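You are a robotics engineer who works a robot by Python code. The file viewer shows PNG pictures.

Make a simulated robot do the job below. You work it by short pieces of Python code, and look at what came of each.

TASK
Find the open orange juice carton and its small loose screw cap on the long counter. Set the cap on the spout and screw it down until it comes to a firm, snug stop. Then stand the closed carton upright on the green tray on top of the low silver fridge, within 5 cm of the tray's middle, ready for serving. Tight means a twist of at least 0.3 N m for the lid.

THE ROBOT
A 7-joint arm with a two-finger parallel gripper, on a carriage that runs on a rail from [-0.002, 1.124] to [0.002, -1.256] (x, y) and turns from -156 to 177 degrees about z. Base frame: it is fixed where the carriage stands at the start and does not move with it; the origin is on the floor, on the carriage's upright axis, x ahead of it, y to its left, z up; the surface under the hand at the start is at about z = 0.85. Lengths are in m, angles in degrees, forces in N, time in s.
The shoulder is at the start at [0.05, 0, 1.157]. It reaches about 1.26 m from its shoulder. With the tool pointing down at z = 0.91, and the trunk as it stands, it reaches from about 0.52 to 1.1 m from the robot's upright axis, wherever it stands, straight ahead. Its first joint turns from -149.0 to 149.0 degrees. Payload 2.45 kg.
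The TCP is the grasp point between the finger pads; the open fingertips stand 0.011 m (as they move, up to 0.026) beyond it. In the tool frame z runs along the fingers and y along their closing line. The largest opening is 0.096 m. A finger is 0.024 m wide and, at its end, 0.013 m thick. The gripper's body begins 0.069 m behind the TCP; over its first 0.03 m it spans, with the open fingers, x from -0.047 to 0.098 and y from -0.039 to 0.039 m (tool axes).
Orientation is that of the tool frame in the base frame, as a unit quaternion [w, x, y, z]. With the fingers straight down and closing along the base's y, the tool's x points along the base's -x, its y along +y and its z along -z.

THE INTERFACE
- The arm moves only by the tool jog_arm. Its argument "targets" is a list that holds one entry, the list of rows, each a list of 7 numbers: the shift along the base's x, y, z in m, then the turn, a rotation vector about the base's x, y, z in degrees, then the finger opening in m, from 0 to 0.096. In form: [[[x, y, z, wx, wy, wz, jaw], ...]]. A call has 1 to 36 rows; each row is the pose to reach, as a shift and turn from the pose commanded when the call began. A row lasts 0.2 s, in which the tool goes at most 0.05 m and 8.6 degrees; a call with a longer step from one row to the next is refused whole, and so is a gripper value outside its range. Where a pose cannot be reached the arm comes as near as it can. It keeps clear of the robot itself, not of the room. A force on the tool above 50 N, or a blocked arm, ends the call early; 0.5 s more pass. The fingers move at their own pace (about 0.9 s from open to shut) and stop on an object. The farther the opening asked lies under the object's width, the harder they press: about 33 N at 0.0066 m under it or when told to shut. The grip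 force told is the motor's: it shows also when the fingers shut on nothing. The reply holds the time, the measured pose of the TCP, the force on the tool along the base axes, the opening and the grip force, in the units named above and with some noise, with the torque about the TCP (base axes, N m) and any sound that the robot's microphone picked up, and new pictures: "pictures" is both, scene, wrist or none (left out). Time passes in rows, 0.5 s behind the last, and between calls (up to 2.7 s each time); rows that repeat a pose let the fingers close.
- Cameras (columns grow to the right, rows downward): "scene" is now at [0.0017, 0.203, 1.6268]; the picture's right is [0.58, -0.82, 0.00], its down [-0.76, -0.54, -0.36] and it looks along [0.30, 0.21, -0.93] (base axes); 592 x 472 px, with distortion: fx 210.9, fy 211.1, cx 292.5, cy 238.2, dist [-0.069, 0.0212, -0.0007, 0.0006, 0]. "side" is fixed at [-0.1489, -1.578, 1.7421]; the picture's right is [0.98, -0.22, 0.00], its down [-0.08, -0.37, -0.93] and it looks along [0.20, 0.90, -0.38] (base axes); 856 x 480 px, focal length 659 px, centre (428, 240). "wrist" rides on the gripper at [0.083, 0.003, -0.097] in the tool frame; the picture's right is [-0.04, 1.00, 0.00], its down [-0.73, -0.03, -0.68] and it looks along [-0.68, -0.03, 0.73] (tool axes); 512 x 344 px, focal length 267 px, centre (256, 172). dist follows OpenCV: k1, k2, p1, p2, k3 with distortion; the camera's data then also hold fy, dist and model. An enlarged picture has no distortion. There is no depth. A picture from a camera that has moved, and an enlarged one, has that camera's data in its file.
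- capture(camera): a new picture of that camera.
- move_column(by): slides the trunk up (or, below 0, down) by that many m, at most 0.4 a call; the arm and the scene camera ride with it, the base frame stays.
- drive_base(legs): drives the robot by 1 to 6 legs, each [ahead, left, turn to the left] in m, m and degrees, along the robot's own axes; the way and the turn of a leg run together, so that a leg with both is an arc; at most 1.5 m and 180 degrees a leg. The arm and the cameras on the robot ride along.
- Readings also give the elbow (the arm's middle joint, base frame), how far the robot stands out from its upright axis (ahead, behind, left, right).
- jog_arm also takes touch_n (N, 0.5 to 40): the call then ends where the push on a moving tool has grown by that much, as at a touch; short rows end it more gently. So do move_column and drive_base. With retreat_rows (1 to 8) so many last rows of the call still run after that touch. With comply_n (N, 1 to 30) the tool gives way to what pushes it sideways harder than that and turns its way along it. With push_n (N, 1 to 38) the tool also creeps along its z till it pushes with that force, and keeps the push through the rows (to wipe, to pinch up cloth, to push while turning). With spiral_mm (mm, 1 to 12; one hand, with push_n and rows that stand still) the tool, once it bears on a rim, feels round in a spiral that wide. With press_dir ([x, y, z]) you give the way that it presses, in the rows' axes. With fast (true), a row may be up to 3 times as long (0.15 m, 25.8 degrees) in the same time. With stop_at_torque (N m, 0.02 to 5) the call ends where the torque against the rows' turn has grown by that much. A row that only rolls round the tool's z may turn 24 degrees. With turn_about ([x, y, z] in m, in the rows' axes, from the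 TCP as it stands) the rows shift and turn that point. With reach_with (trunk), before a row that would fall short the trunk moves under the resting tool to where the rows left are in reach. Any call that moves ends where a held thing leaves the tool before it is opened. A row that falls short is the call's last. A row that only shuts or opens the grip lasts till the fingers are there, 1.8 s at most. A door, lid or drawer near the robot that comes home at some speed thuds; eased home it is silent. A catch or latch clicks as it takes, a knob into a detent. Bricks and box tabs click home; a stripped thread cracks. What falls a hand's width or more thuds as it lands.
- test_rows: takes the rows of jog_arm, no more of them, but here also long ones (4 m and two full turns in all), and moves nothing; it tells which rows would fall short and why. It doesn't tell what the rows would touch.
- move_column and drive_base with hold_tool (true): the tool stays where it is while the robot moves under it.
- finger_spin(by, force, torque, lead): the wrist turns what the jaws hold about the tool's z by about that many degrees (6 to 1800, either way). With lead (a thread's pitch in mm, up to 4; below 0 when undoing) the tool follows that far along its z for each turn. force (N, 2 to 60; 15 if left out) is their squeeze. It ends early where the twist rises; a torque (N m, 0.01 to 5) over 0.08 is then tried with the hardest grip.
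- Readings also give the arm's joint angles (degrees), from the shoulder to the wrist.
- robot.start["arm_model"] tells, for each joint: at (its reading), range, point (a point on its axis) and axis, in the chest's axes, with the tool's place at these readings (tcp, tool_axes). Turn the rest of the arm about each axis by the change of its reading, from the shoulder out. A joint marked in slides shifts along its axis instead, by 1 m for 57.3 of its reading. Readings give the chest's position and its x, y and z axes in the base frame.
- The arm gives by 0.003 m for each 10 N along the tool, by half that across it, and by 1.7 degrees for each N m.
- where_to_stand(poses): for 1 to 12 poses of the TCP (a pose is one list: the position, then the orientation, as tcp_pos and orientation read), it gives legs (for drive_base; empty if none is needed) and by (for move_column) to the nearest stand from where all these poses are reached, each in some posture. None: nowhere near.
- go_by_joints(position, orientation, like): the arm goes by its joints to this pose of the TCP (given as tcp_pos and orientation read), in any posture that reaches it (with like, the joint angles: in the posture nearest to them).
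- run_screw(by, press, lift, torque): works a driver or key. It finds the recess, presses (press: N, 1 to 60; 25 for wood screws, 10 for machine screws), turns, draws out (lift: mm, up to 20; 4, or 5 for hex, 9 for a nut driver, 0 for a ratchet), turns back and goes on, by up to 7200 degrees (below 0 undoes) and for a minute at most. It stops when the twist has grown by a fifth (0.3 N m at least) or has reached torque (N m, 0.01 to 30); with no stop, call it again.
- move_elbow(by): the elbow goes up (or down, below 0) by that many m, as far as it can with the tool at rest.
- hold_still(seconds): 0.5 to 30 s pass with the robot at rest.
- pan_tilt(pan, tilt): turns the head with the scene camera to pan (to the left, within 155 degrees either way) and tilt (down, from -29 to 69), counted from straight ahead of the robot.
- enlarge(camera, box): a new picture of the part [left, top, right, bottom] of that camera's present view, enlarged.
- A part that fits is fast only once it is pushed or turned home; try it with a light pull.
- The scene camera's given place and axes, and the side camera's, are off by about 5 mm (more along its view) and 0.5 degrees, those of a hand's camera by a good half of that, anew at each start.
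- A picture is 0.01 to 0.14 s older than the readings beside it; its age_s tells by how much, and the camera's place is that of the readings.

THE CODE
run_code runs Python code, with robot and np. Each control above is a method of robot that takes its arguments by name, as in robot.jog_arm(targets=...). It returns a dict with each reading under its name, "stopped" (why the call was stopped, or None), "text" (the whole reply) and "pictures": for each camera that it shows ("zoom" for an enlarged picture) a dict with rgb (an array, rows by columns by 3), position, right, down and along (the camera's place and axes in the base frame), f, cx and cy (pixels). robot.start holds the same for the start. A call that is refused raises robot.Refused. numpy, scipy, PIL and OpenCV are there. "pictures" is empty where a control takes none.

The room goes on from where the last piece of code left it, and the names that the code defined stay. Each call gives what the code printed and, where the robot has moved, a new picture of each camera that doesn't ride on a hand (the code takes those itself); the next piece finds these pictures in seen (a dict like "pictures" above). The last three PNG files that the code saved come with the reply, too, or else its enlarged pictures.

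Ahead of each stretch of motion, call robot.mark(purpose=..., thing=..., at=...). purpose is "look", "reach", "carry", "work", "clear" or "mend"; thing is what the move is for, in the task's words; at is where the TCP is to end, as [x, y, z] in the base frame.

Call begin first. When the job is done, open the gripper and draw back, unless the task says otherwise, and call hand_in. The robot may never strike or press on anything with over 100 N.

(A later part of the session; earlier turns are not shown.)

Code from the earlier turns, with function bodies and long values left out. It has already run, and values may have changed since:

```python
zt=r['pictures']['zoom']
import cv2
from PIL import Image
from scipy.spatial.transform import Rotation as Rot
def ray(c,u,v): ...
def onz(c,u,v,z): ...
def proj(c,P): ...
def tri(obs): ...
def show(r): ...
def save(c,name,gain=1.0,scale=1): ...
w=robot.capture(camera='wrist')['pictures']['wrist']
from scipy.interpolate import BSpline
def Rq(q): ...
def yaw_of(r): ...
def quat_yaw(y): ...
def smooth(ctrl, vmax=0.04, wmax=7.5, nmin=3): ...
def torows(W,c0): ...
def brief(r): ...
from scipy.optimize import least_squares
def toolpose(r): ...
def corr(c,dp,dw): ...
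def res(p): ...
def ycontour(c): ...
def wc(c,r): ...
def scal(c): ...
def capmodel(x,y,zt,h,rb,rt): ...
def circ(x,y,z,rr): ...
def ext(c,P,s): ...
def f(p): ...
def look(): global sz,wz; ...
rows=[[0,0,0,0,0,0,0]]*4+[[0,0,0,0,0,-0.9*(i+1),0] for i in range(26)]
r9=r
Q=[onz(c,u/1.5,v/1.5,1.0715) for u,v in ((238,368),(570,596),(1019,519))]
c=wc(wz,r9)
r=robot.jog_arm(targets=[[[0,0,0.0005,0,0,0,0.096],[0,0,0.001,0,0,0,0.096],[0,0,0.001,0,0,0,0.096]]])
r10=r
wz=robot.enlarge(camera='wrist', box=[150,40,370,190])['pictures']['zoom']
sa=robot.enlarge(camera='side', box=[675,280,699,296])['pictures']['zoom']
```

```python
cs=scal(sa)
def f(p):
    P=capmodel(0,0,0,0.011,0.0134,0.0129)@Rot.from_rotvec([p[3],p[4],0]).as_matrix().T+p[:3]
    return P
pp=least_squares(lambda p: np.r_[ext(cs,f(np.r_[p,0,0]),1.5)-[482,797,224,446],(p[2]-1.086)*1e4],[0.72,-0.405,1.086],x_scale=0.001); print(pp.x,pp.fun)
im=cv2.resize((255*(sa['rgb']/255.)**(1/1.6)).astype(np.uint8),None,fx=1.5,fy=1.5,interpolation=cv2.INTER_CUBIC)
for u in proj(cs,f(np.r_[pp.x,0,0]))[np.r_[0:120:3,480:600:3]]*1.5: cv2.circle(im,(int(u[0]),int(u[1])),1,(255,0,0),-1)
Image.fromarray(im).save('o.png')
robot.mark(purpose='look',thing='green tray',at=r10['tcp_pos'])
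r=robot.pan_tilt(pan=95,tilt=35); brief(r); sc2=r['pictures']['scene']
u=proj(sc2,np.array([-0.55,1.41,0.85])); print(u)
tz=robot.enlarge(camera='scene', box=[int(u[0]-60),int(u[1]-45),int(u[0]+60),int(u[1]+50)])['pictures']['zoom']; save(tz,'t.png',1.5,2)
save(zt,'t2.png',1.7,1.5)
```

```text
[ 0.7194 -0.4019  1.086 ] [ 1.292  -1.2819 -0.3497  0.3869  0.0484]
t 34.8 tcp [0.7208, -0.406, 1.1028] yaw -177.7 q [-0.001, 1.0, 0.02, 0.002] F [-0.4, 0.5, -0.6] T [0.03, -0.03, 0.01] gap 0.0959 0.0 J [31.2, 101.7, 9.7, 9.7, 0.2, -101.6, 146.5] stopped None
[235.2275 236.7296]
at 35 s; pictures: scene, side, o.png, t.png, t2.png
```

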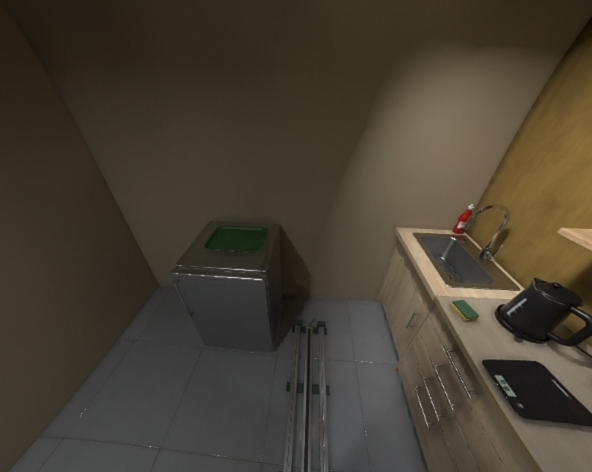

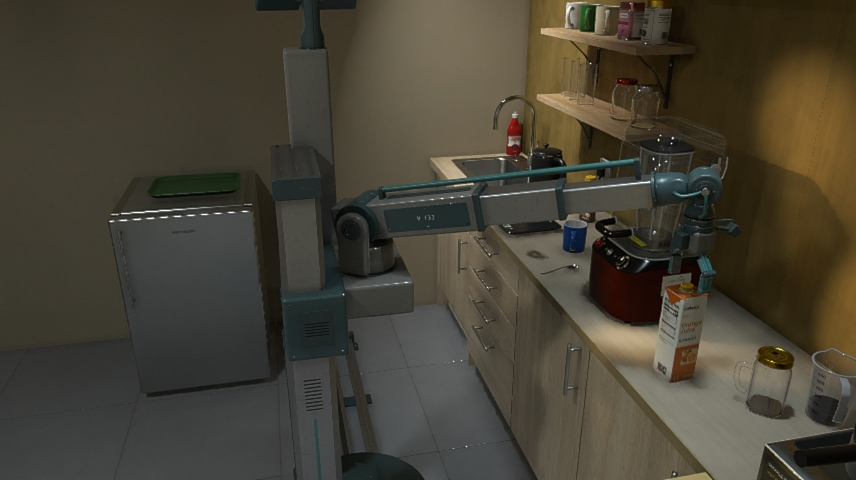

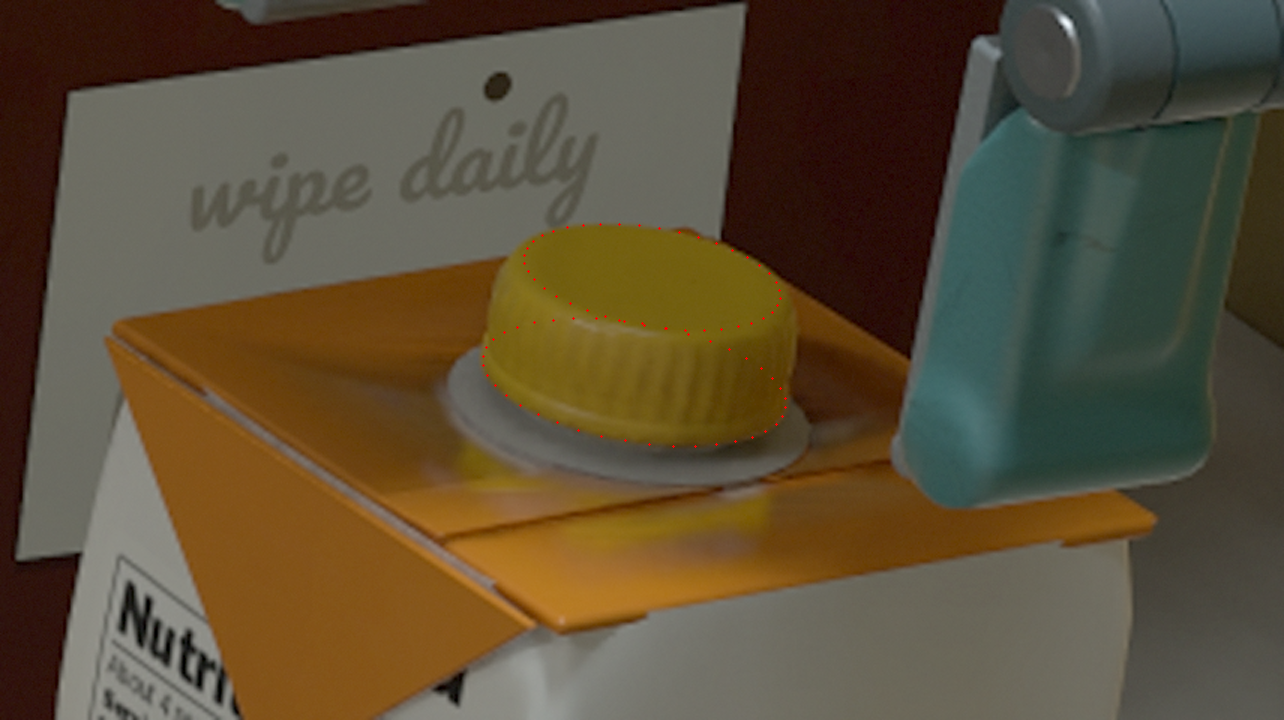

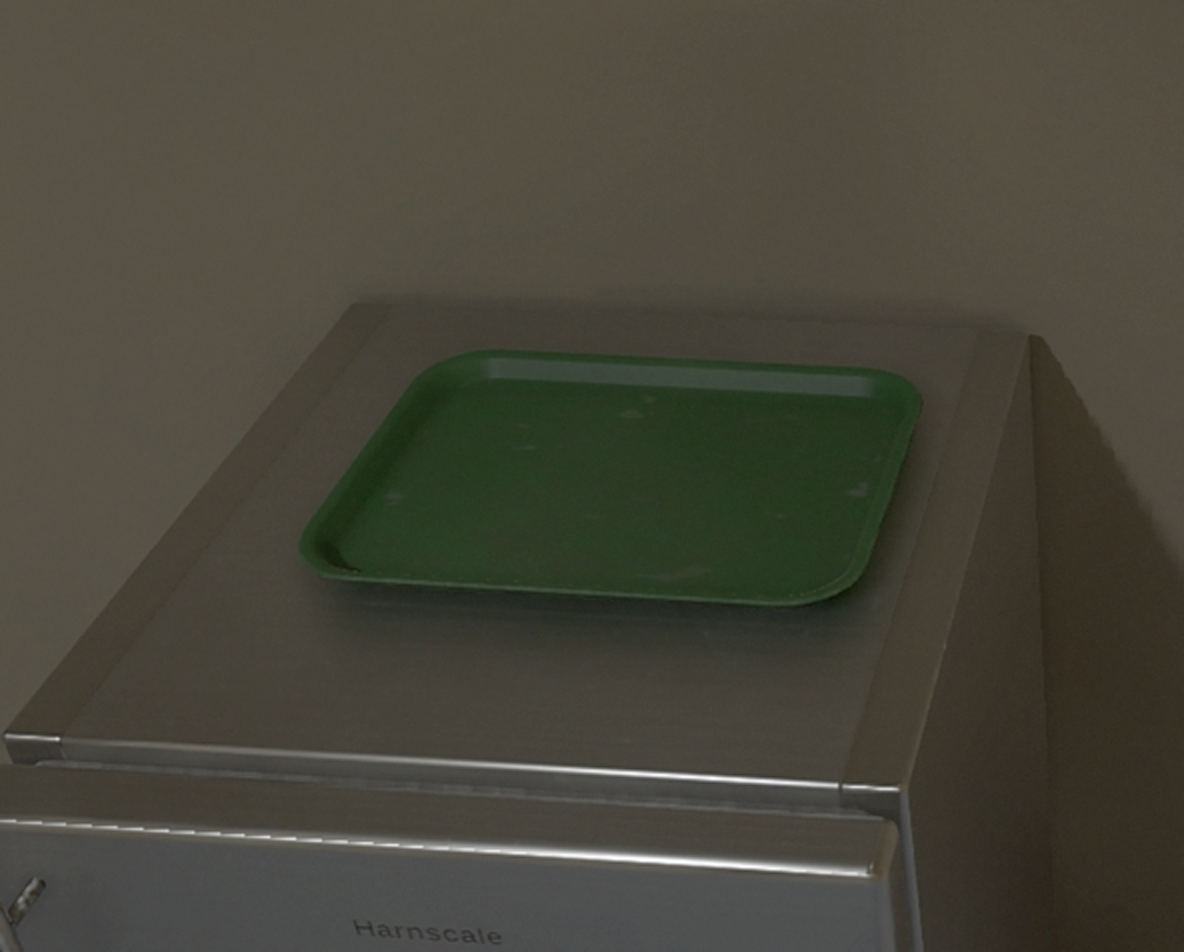

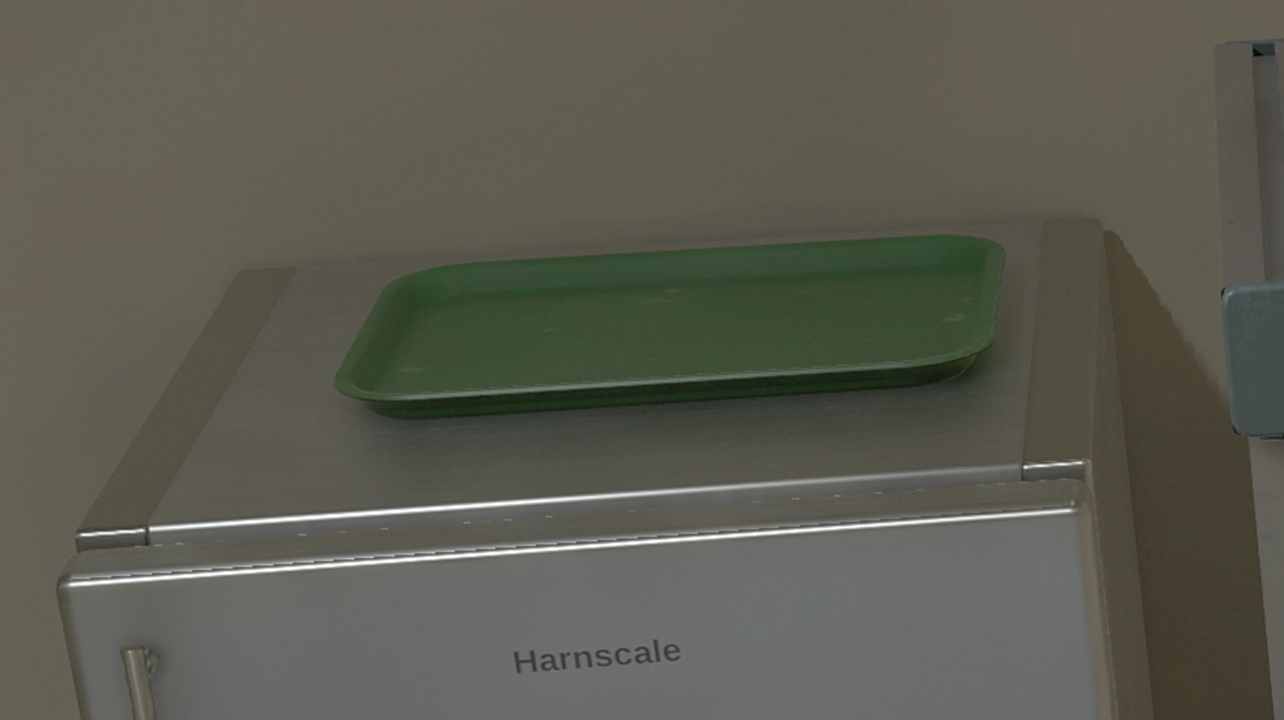

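```python
cs=scal(zt)
for nm,a,b in (('m1',(631,414),(657,300)),('m2',(857,490),(953,316)),('m3',(393,496),(411,371)),('bl',(354,303),(238,271)),('br',(1029,334),(1100,218)),('fl',(5,735),(78,533)),('fr',(905,787),(1088,461))):
    print(nm,tri([(tz,a[0]/2,a[1]/2),(cs,b[0]/1.5,b[1]/1.5)]))
for z in (0.85,0.87):
    print(z,[onz(tz,u/2,v/2,z)[:2] for u,v in ((490,350),(880,369),(340,580),(790,606),(304,530),(418,380),(921,405),(866,570))])
for yw in (-90,-45,0):
    print(robot.where_to_stand(poses=[[-0.54,1.39,1.05]+quat_yaw(yw),[-0.54,1.39,1.2]+quat_yaw(yw)])['text'])
```

```text
m1 (array([-0.558 ,  1.4873,  0.8368]), [0.0007393409781192886, 0.0007393409781194638])
m2 (array([-0.3696,  1.4029,  0.8393]), [0.001733067836598606, 0.0017330678365987146])
m3 (array([-0.6916,  1.3687,  0.8369]), [0.0006966699729650564, 0.000696669972964842])
bl (array([-0.8379,  1.64  ,  0.8289]), [0.00014126503212611265, 0.00014126503212610623])
br (array([-0.2822,  1.6385,  0.8308]), [0.003163317024955928, 0.003163317024955932])
fl (array([-0.8315,  1.1129,  0.8331]), [0.00022561029966888446, 0.00022561029966892181])
fr (array([-0.2813,  1.1175,  0.8329]), [0.0022114878527326595, 0.002211487852732646])
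0.85 [array([-0.6842,  1.5452]), array([-0.3793,  1.5444]), array([-0.6798,  1.2576]), array([-0.3798,  1.2568]), array([-0.7269,  1.3085]), array([-0.7229,  1.4986]), array([-0.3392,  1.4978]), array([-0.3388,  1.2983])]
0.87 [array([-0.6688,  1.5139]), array([-0.3714,  1.5131]), array([-0.6645,  1.2334]), array([-0.3718,  1.2325]), array([-0.7105,  1.283 ]), array([-0.7066,  1.4685]), array([-0.3322,  1.4676]), array([-0.3318,  1.273 ])]
legs: [[-0.0013, 0.8265, 0.0], [0.0, 0.0, 60.0]]
by: 0.0
legs: [[-0.0015, 0.9765, 0.0], [0.0, 0.0, 60.0]]
by: 0.0
legs: [[-0.0013, 0.8265, 0.0], [0.0, 0.0, 60.0]]
by: 0.0
at 35 s; pictures: scene, side
```

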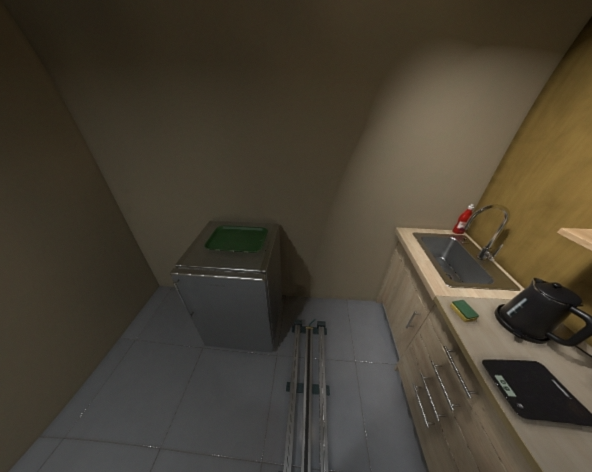

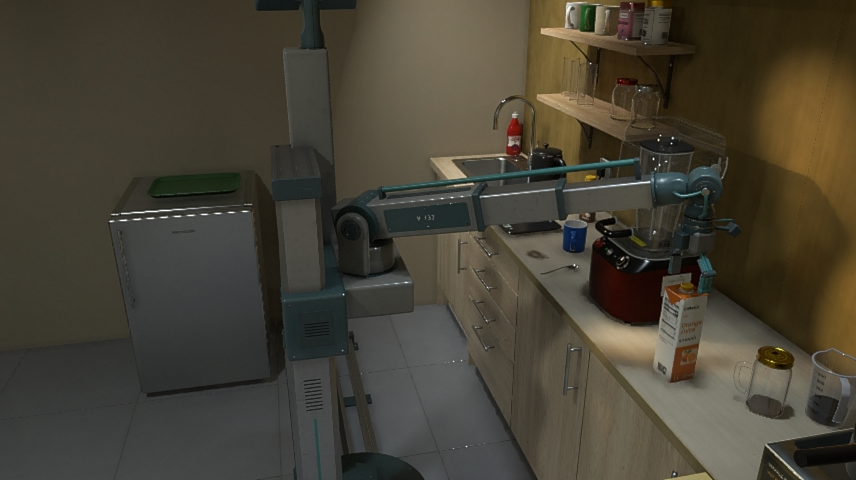

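```python
robot.mark(purpose='reach',thing='orange juice carton',at=[0.7208,-0.4057,1.054])
rows=[[0,0.0003,-0.012,0,0,1,0.094],[0,0.0003,-0.032,0,0,2.2,0.090],[0,0.0003,-0.045,0,0,2.6,0.086],[0,0.0003,-0.049,0,0,2.6,0.080],[0,0.0003,-0.049,0,0,2.6,0.0635],[0,0.0003,-0.049,0,0,2.6,0.0635]]
r=robot.jog_arm(targets=[rows],pictures='wrist'); brief(r); r11=r
save(r['pictures']['wrist'],'w.png',1.4,2)
sb=robot.enlarge(camera='side', box=[640,255,740,335])['pictures']['zoom']; save(sb,'s.png',1.4,1.5)
```

```text
t 37.1 tcp [0.7199, -0.4044, 1.0531] yaw -175.1 q [-0.001, 0.999, 0.043, 0.001] F [0.1, 1.9, -0.1] T [-0.03, -0.01, -0.01] gap 0.0676 19.9 J [31.2, 98.2, 9.5, 9.5, 0.2, -98.2, 143.8] stopped None
at 37 s; pictures: scene, side, w.png, s.png
```

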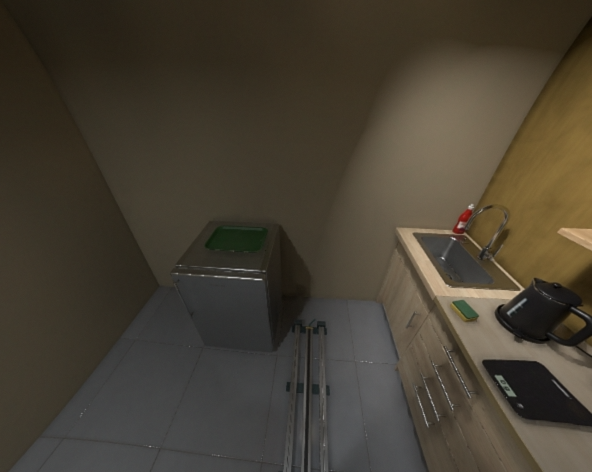

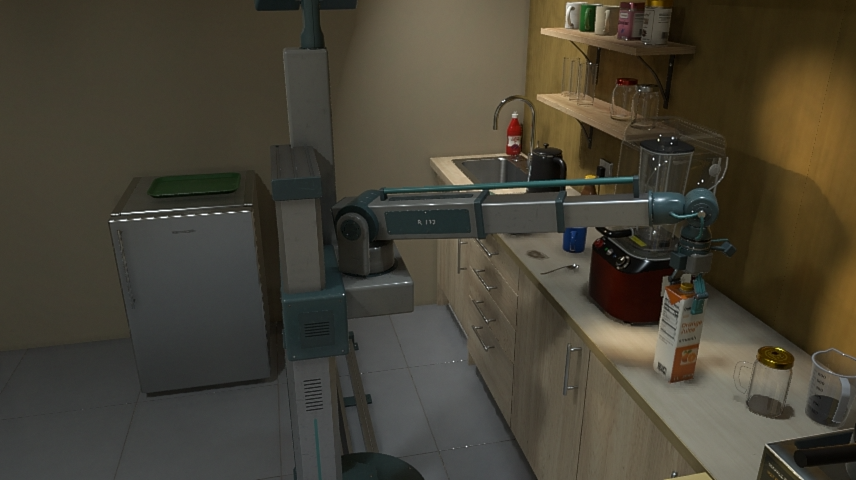

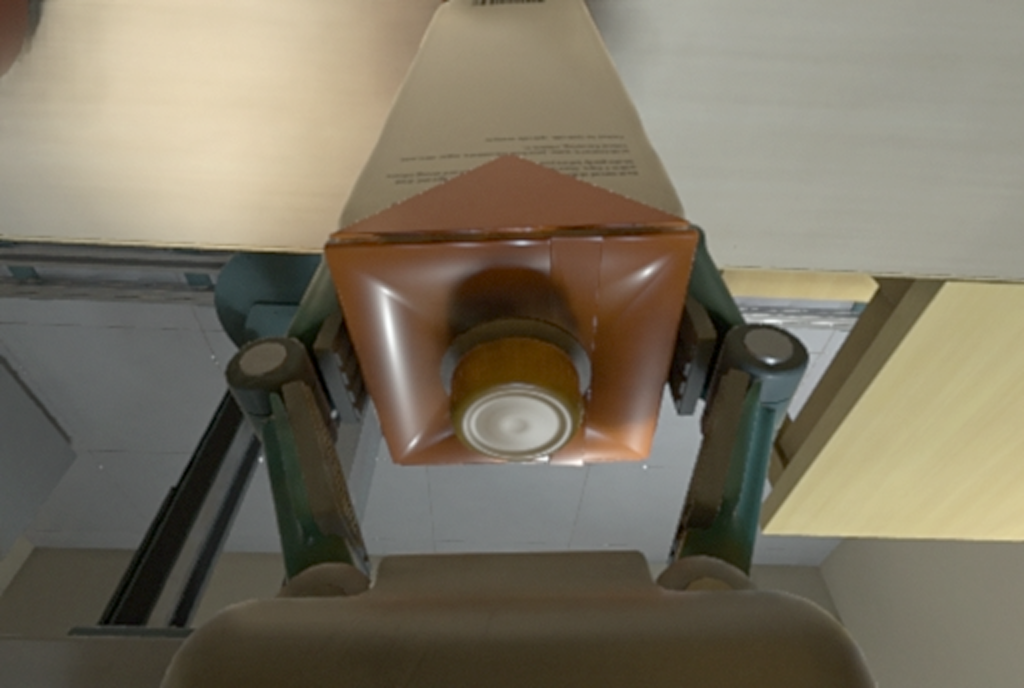

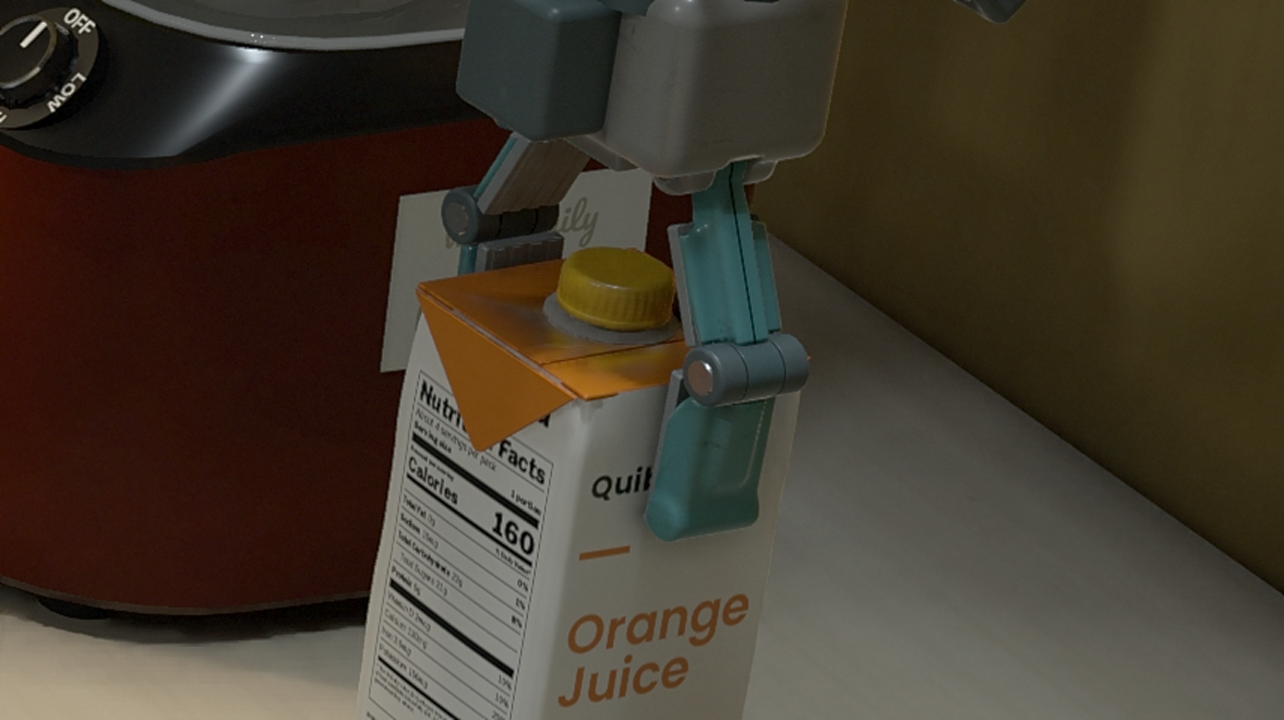

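```python
print('blender handle',tri([(w,540/2,180/2),(robot.start['pictures']['side'],606,232)]))
J=0.0635
cur=np.array([0.7199,-0.4044,1.0531,-175.1,J])
ctrl=[cur,[0.7199,-0.4044,1.125,-175.1,J],[0.57,-0.32,1.125,-160,J],[0.48,-0.22,1.125,-150,J]]
W=smooth(ctrl,vmax=0.03); print(W); rows=torows(W,cur)
t=robot.test_rows(targets=[rows])['text']; print(t)
assert 'every row' in t
robot.mark(purpose='carry',thing='orange juice carton',at=[-0.529,1.394,1.04])
r=robot.jog_arm(targets=[rows],pictures='wrist'); show(r); cur=W[-1].copy(); r12=r
save(r['pictures']['wrist'],'w.png',1.4,2)
```

```text
blender handle (array([ 0.6684, -0.1013,  1.1027]), [0.005952778209315547, 0.005952778209315921])
[[   0.7197   -0.4043    1.0604 -175.0792    0.0635]
 [   0.716    -0.4022    1.082  -174.711     0.0635]
 [   0.702    -0.3943    1.1062 -173.2946    0.0635]
 [   0.6795   -0.3817    1.1199 -171.0317    0.0635]
 [   0.6543   -0.3675    1.1247 -168.4905    0.0635]
 [   0.6289   -0.3526    1.125  -165.9234    0.0635]
 [   0.6046   -0.3361    1.125  -163.42      0.0635]
 [   0.5813   -0.3181    1.125  -160.9813    0.0635]
 [   0.5589   -0.2991    1.125  -158.6016    0.0635]
 [   0.5372   -0.2792    1.125  -156.2752    0.0635]
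 [   0.5163   -0.2586    1.125  -153.9964    0.0635]
 [   0.4959   -0.2373    1.125  -151.7606    0.0635]
 [   0.4839   -0.2244    1.125  -150.4379    0.0635]
 [   0.48     -0.22      1.125  -150.        0.0635]]
every row is in reach
time: 39.1
tcp_pos: [0.5897, -0.3272, 1.126]
orientation: [-0.001, 0.987, 0.161, 0.001]
force: [0.8, -0.2, 0.0]
torque: [0.01, -0.01, -0.01]
finger_gap: 0.0631
finger_force: 0.0
joint angles: [31.2, 106.4, 5.7, 5.7, 0.2, -106.3, 130.4]
elbow: [0.5097, -0.2772, 1.3138]
joints allow a turn about the tool's z of: [40.0, -300.0]
trunk travel left (down, up): [-0.662, 0.048]
robot x, y, heading: [0.0043, 0.0029, 0.1]
stands out: [0.696, 0.218, 1.334, 1.467]
chest position: [-0.0002, -0.0004, 1.1566]
chest axes: [[1.0, 0.0, 0.0], [0.0, 1.0, 0.0], [0.0, 0.0, 1.0]]
head pan, tilt: [95.0, 35.1]
stopped in row 8: the held thing left the tool; the commanded pose is now the measured one
stopped: stopped in row 8: the held thing left the tool; the commanded pose is now the measured one
at 39 s; pictures: scene, side, w.png
```

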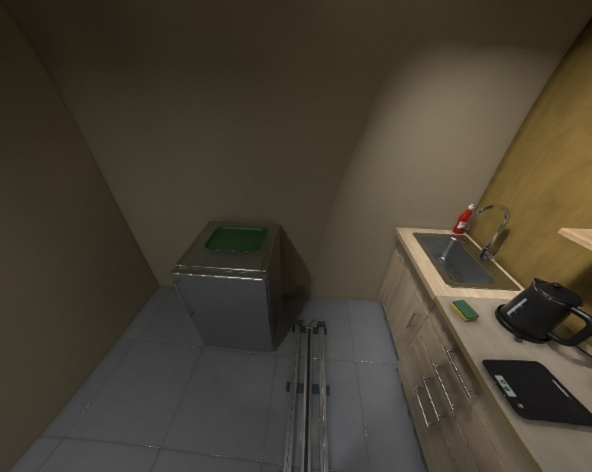

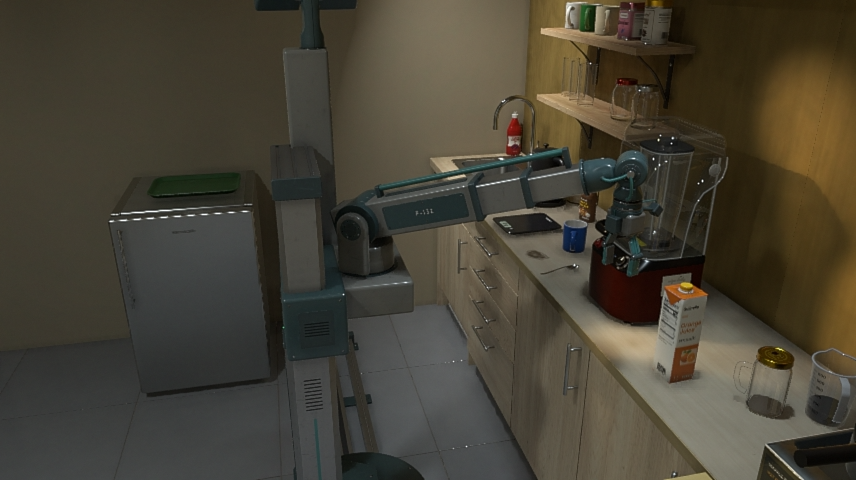

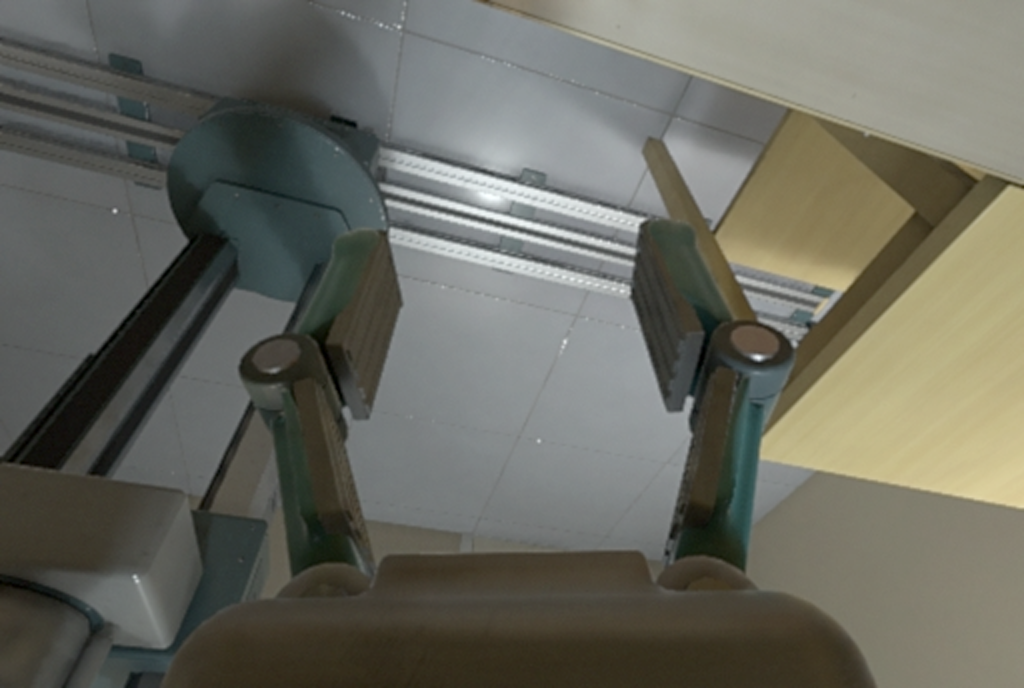

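```python
sz=robot.enlarge(camera='side', box=[660,266,716,306])['pictures']['zoom']; save(sz,'s.png',1.4,1.5)
sb=robot.enlarge(camera='side', box=[630,275,740,390])['pictures']['zoom']; 
sm=robot.enlarge(camera='side', box=[650,280,720,335])['pictures']['zoom']; save(sm,'s3.png',1.4,1.5)
save(sb,'s2.png',1.4,1.5)
```

```text
at 39 s; pictures: s.png, s3.png, s2.png
```

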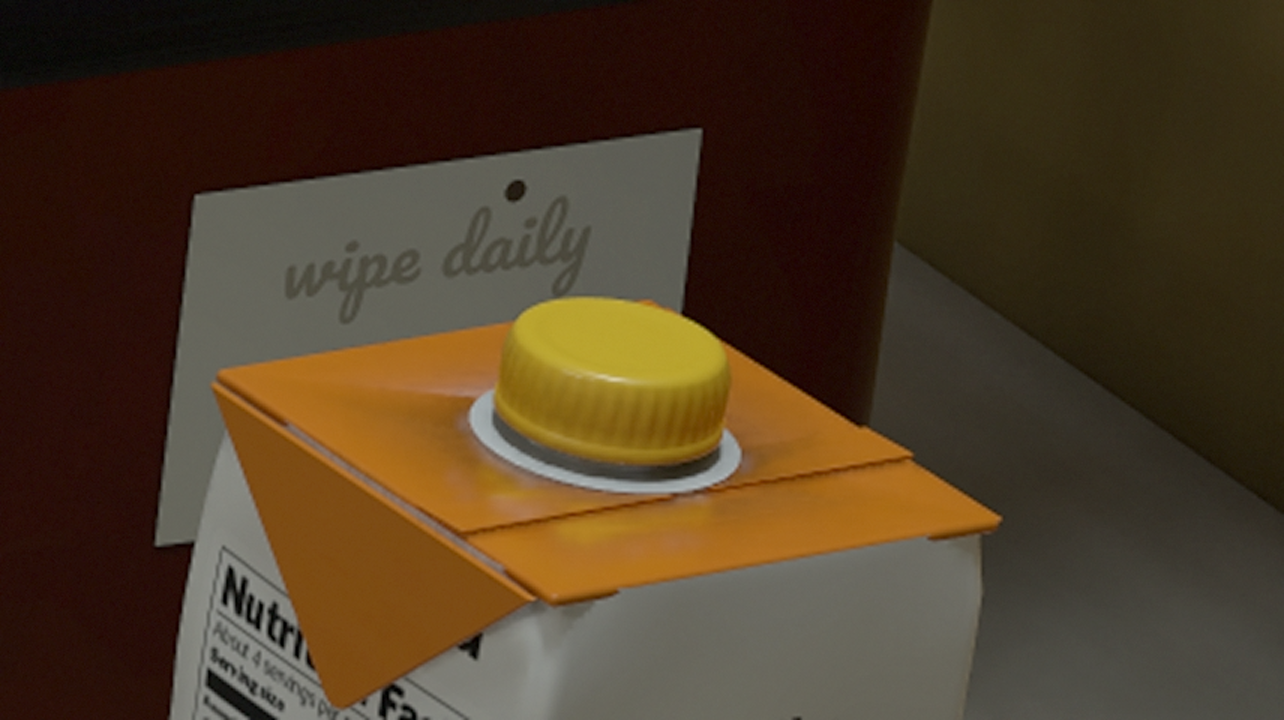

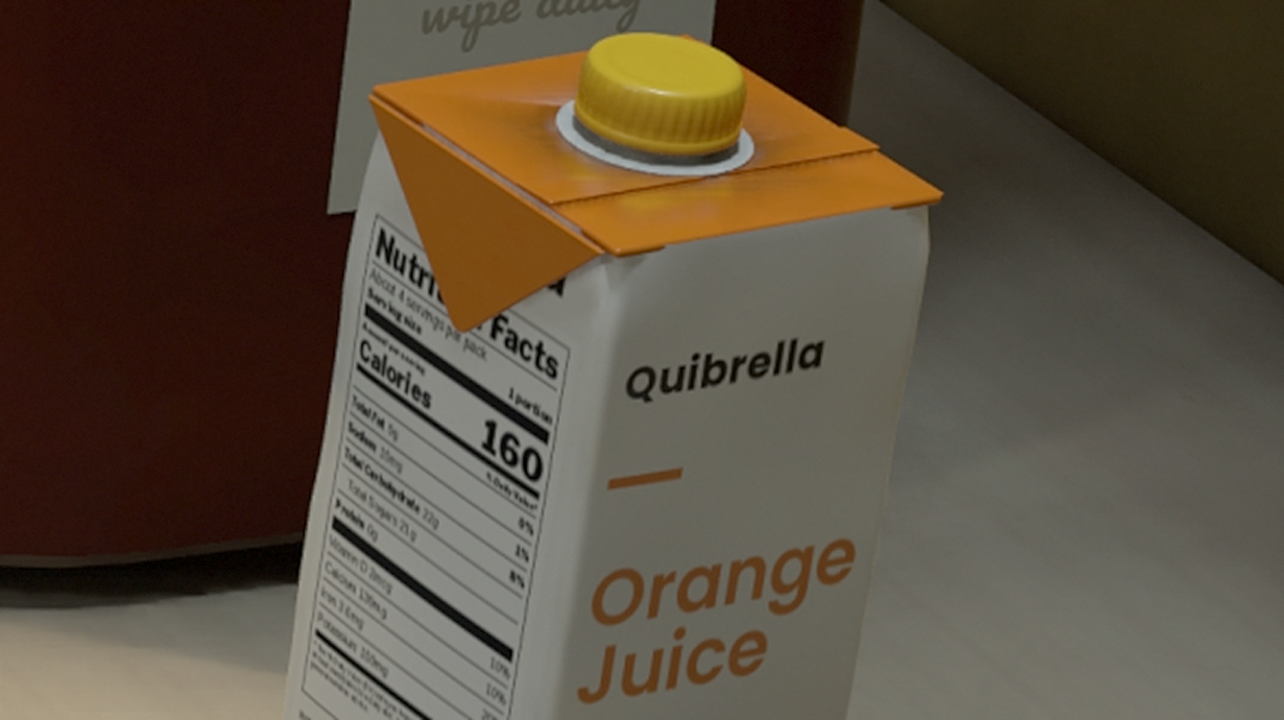

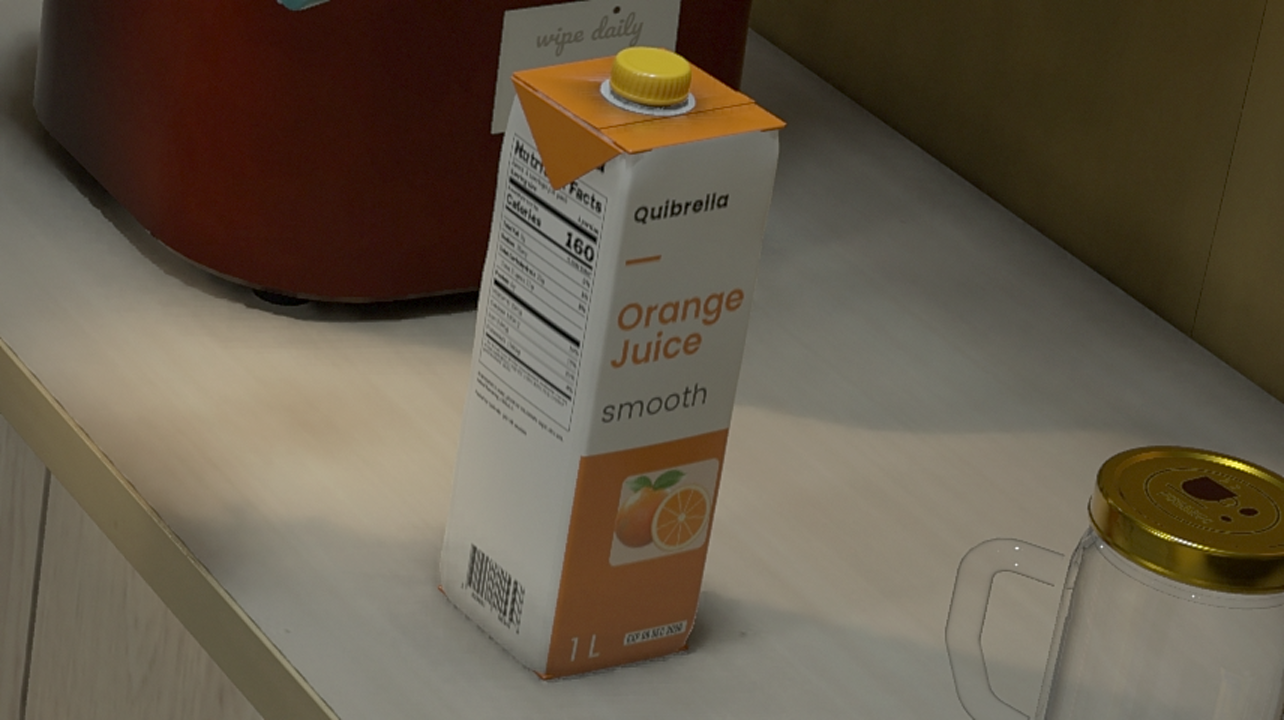

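```python
c=scal(sz)
Q2=[onz(c,u/1.5,v/1.5,1.0715) for u,v in ((219,372),(551,602),(1001,521))]
sh=np.mean(Q2,0)-np.mean(Q,0); print(sh)
gx,gy=0.7209+sh[0],-0.4055+sh[1]
cur=np.array([0.5897,-0.3272,1.126,yaw_of(r12),0.096])
ctrl=[cur,[gx-0.02,gy+0.012,1.128,-173,0.096],[gx,gy,1.115,-175,0.096],[gx,gy,1.08,-175,0.096],[gx,gy,1.045,-175,0.085]]
W=smooth(ctrl,vmax=0.03); print(W); rows=torows(W,cur)
rows.append(rows[-1][:6]+[0.0]); 
robot.mark(purpose='mend',thing='orange juice carton',at=[gx,gy,1.045])
r=robot.jog_arm(targets=[rows],pictures='wrist'); brief(r); cur=W[-1].copy(); cur[4]=0; r13=r; wg0=r['pictures']['wrist']
assert r['stopped'] is None
box=[160,90,360,250]
g0=robot.enlarge(camera='wrist',box=box)['pictures']['zoom']
robot.mark(purpose='carry',thing='orange juice carton',at=[-0.529,1.394,1.032])
r=robot.jog_arm(targets=[[[0,0,z,0,0,0,0] for z in (0.002,0.006,0.011,0.015,0.015,0.015)]]); show(r); cur[2]+=0.015; r14=r
g1=robot.enlarge(camera='wrist',box=box)['pictures']['zoom']
save(np.hstack([g0['rgb'],g1['rgb']]),'w.png',1.4,1.5)
sb=robot.enlarge(camera='side', box=[630,265,740,390])['pictures']['zoom']; save(sb,'s2.png',1.4,1.5)
```

```text
[-0.0029 -0.0005  0.    ]
[[   0.5957   -0.3309    1.1261 -162.1096    0.096 ]
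 [   0.6137   -0.342     1.1264 -164.0246    0.096 ]
 [   0.6377   -0.3568    1.1265 -166.5763    0.096 ]
 [   0.6617   -0.3716    1.1262 -169.1249    0.096 ]
 [   0.6857   -0.3863    1.1252 -171.6657    0.096 ]
 [   0.7092   -0.4007    1.1206 -174.1218    0.096 ]
 [   0.718    -0.406     1.0957 -175.        0.096 ]
 [   0.718    -0.406     1.0676 -175.        0.0914]
 [   0.718    -0.406     1.0506 -175.        0.0867]
 [   0.718    -0.406     1.045  -175.        0.085 ]]
t 42.5 tcp [0.7187, -0.4053, 1.0439] yaw -175.2 q [-0.002, 0.999, 0.042, 0.0] F [0.2, -1.0, -0.7] T [-0.04, -0.04, 0.01] gap 0.0678 33.1 J [31.3, 97.6, 9.4, 9.4, 0.2, -97.7, 143.8] stopped None
time: 43.8
tcp_pos: [0.7197, -0.4058, 1.0596]
orientation: [-0.002, 0.999, 0.042, -0.001]
force: [0.8, -0.8, -8.6]
mean force: [0.02, 0.17, -8.52]
torque: [-0.02, -0.06, 0.0]
finger_gap: 0.0678
finger_force: 32.4
joint angles: [31.3, 98.7, 9.5, 9.5, 0.2, -98.7, 143.8]
elbow: [0.6327, -0.3539, 1.262]
joints allow a turn about the tool's z of: [20.0, -310.0]
trunk travel left (down, up): [-0.662, 0.048]
robot x, y, heading: [0.0043, 0.0029, 0.1]
stands out: [0.827, 0.218, 1.334, 1.467]
chest position: [0.0003, -0.0007, 1.1566]
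chest axes: [[1.0, 0.0, -0.0005], [0.0, 1.0, 0.0003], [0.0005, -0.0003, 1.0]]
head pan, tilt: [95.0, 35.1]
stopped: None
at 44 s; pictures: scene, side, w.png, s2.png
```

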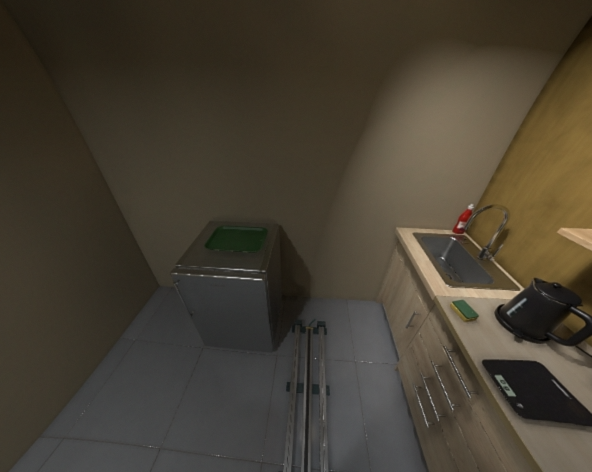

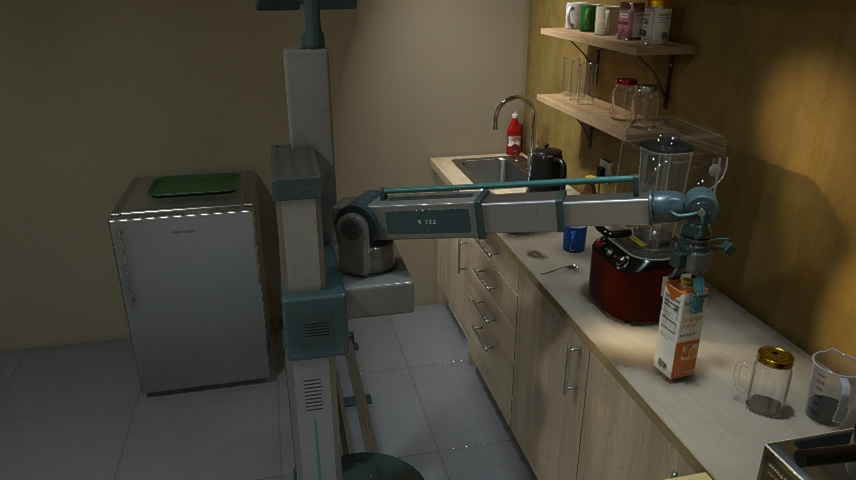

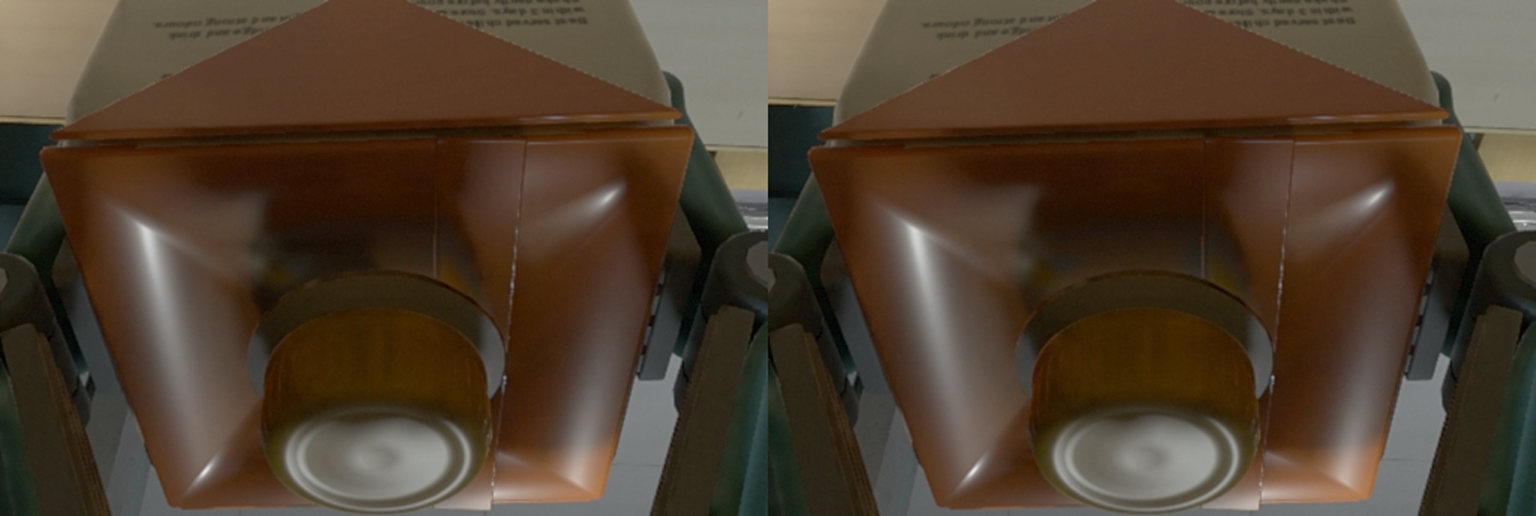

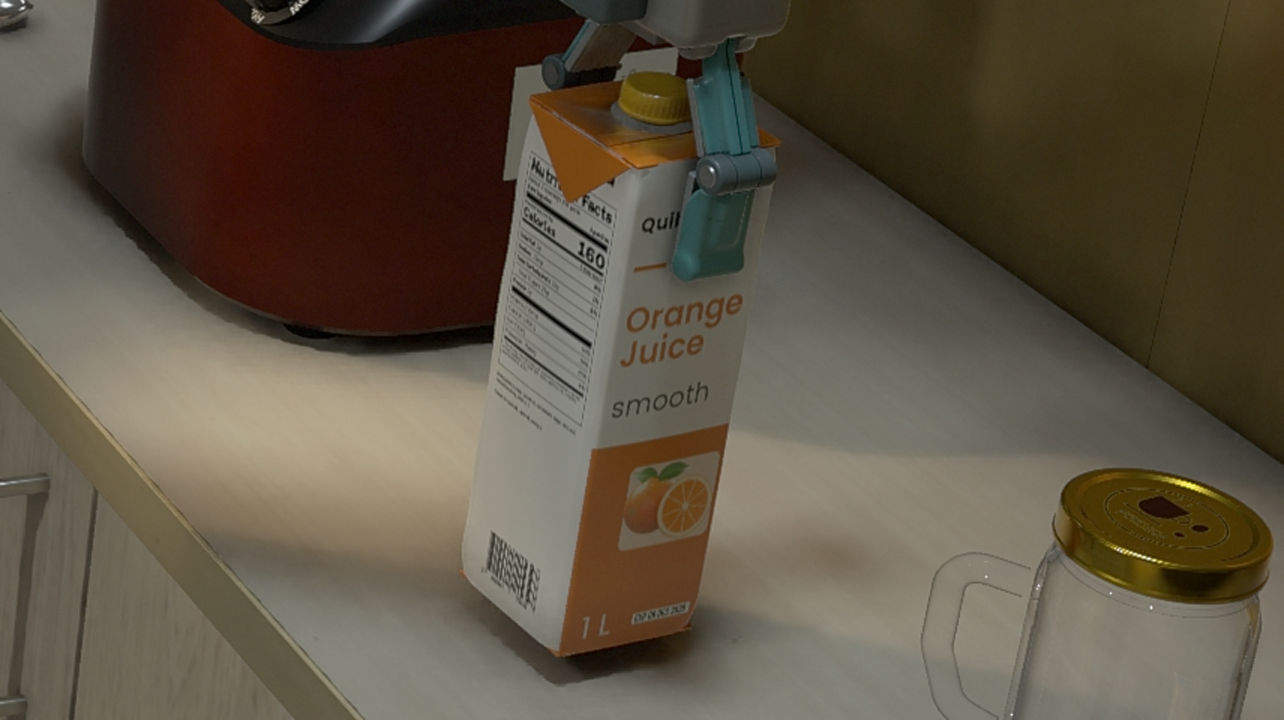

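```python
def slip(a,b):
    A=cv2.cvtColor(a['rgb'],cv2.COLOR_RGB2GRAY).astype(np.float32); B=cv2.cvtColor(b['rgb'],cv2.COLOR_RGB2GRAY).astype(np.float32)
    hp=lambda X:(lambda L:cv2.GaussianBlur(L,(0,0),1.2)-cv2.GaussianBlur(L,(0,0),5))(np.log(X+5))
    out=[]
    for (x0,y0,x1,y1) in ((70,15,430,115),(170,170,345,250)):
        m=cv2.matchTemplate(hp(B),hp(A)[y0:y1,x0:x1],cv2.TM_CCOEFF_NORMED); _,v,_,(x,y)=cv2.minMaxLoc(m)
        sub=lambda p,q,s:0.5*(p-s)/(p-2*q+s)
        try: out.append((round(float(x-x0+sub(*m[y,x-1:x+2])),2),round(float(y-y0+sub(*m[y-1:y+2,x])),2),round(v,2)))
        except Exception: out.append((x-x0,y-y0,v))
    return out
def grab(): return robot.enlarge(camera='wrist',box=box)['pictures']['zoom']
print(slip(g0,g1))
r=robot.hold_still(seconds=2); brief(r); g2=grab(); print(slip(g1,g2))
```

```text
[(0.11, -0.02, 0.98), (-0.0, -0.03, 0.86)]
t 45.8 tcp [0.7198, -0.4059, 1.0593] yaw -175.2 q [-0.002, 0.999, 0.042, -0.001] F [0.0, 0.3, -8.6] T [0.0, 0.02, 0.01] gap 0.0678 33.2 J [31.3, 98.7, 9.5, 9.5, 0.2, -98.7, 143.8] stopped None
[(-0.09, 0.01, 0.99), (0.01, -0.02, 0.98)]
at 46 s; pictures: scene, side, 082_zoom.png
```

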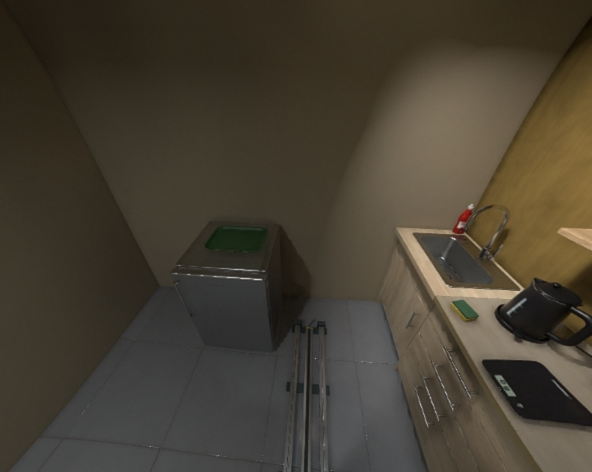

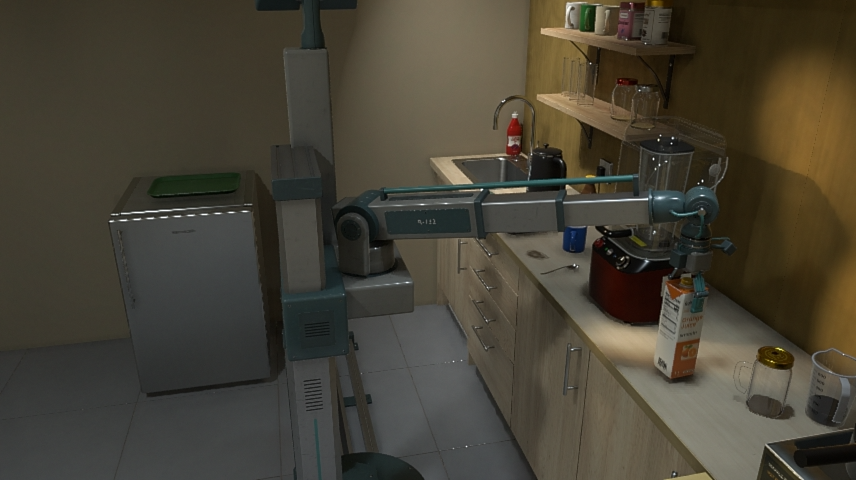

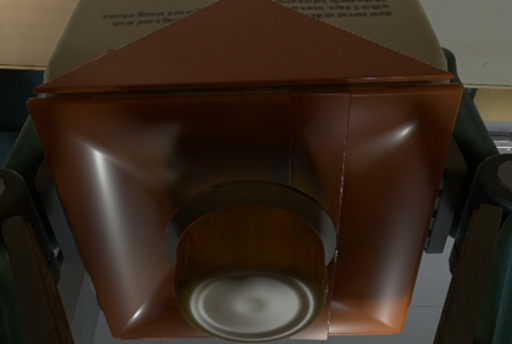

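```python
def gentle(ctrl,vmax,wmax=5,ramp=4.0):
    C=np.array(ctrl,float); k=min(2,len(C)-1); n=len(C)
    S=BSpline(np.r_[np.zeros(k),np.linspace(0,1,n-k+1),np.ones(k)],C,k)(np.linspace(0,1,2001))
    d=np.maximum(np.linalg.norm(np.diff(S[:,:3],axis=0),axis=1)/vmax,np.abs(np.diff(S[:,3]))/wmax)+1e-9
    s=np.r_[0,np.cumsum(d)]; N=3
    while True:
        i=np.arange(N)+0.5; v=np.minimum(1,np.minimum(i,N-i)/ramp)
        if v.sum()>=s[-1]: break
        N+=1
    ss=np.cumsum(v)/v.sum()*s[-1]
    W=np.array([np.interp(ss,s,S[:,j]) for j in range(5)]).T; W[:,4]=np.round(W[:,4],4); return W
ctrl=[cur,[0.69,-0.389,1.097,-175,0],[0.46,-0.25,1.097,-175,0]]
W=gentle(ctrl,0.028); rows=torows(W,cur); print(len(rows))
t=robot.test_rows(targets=[rows])['text']; print(t); assert 'every row' in t
robot.mark(purpose='carry',thing='orange juice carton',at=[-0.529,1.394,1.032])
r=robot.jog_arm(targets=[rows]); show(r); cur=W[-1].copy(); r15=r
g3=grab(); print(slip(g0,g3))
```

```text
15
every row is in reach
time: 49.3
tcp_pos: [0.4611, -0.2497, 1.0978]
orientation: [-0.002, 0.999, 0.042, -0.001]
force: [-0.1, -0.4, -9.6]
torque: [0.03, -0.01, 0.0]
finger_gap: 0.0678
finger_force: 32.4
joint angles: [31.3, 108.1, 1.3, 1.3, 0.2, -108.2, 143.8]
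elbow: [0.3793, -0.1995, 1.2824]
joints allow a turn about the tool's z of: [20.0, -310.0]
trunk travel left (down, up): [-0.662, 0.048]
robot x, y, heading: [0.0043, 0.0029, 0.1]
stands out: [0.569, 0.218, 1.334, 1.467]
chest position: [-0.0007, 0.0002, 1.1558]
chest axes: [[1.0, 0.0, -0.0003], [0.0, 1.0, 0.0002], [0.0003, -0.0002, 1.0]]
head pan, tilt: [95.0, 35.1]
stopped: None
[(-0.49, 0.7, 0.51), (-0.22, 0.13, 0.66)]
at 49 s; pictures: scene, side, 086_zoom.png
```

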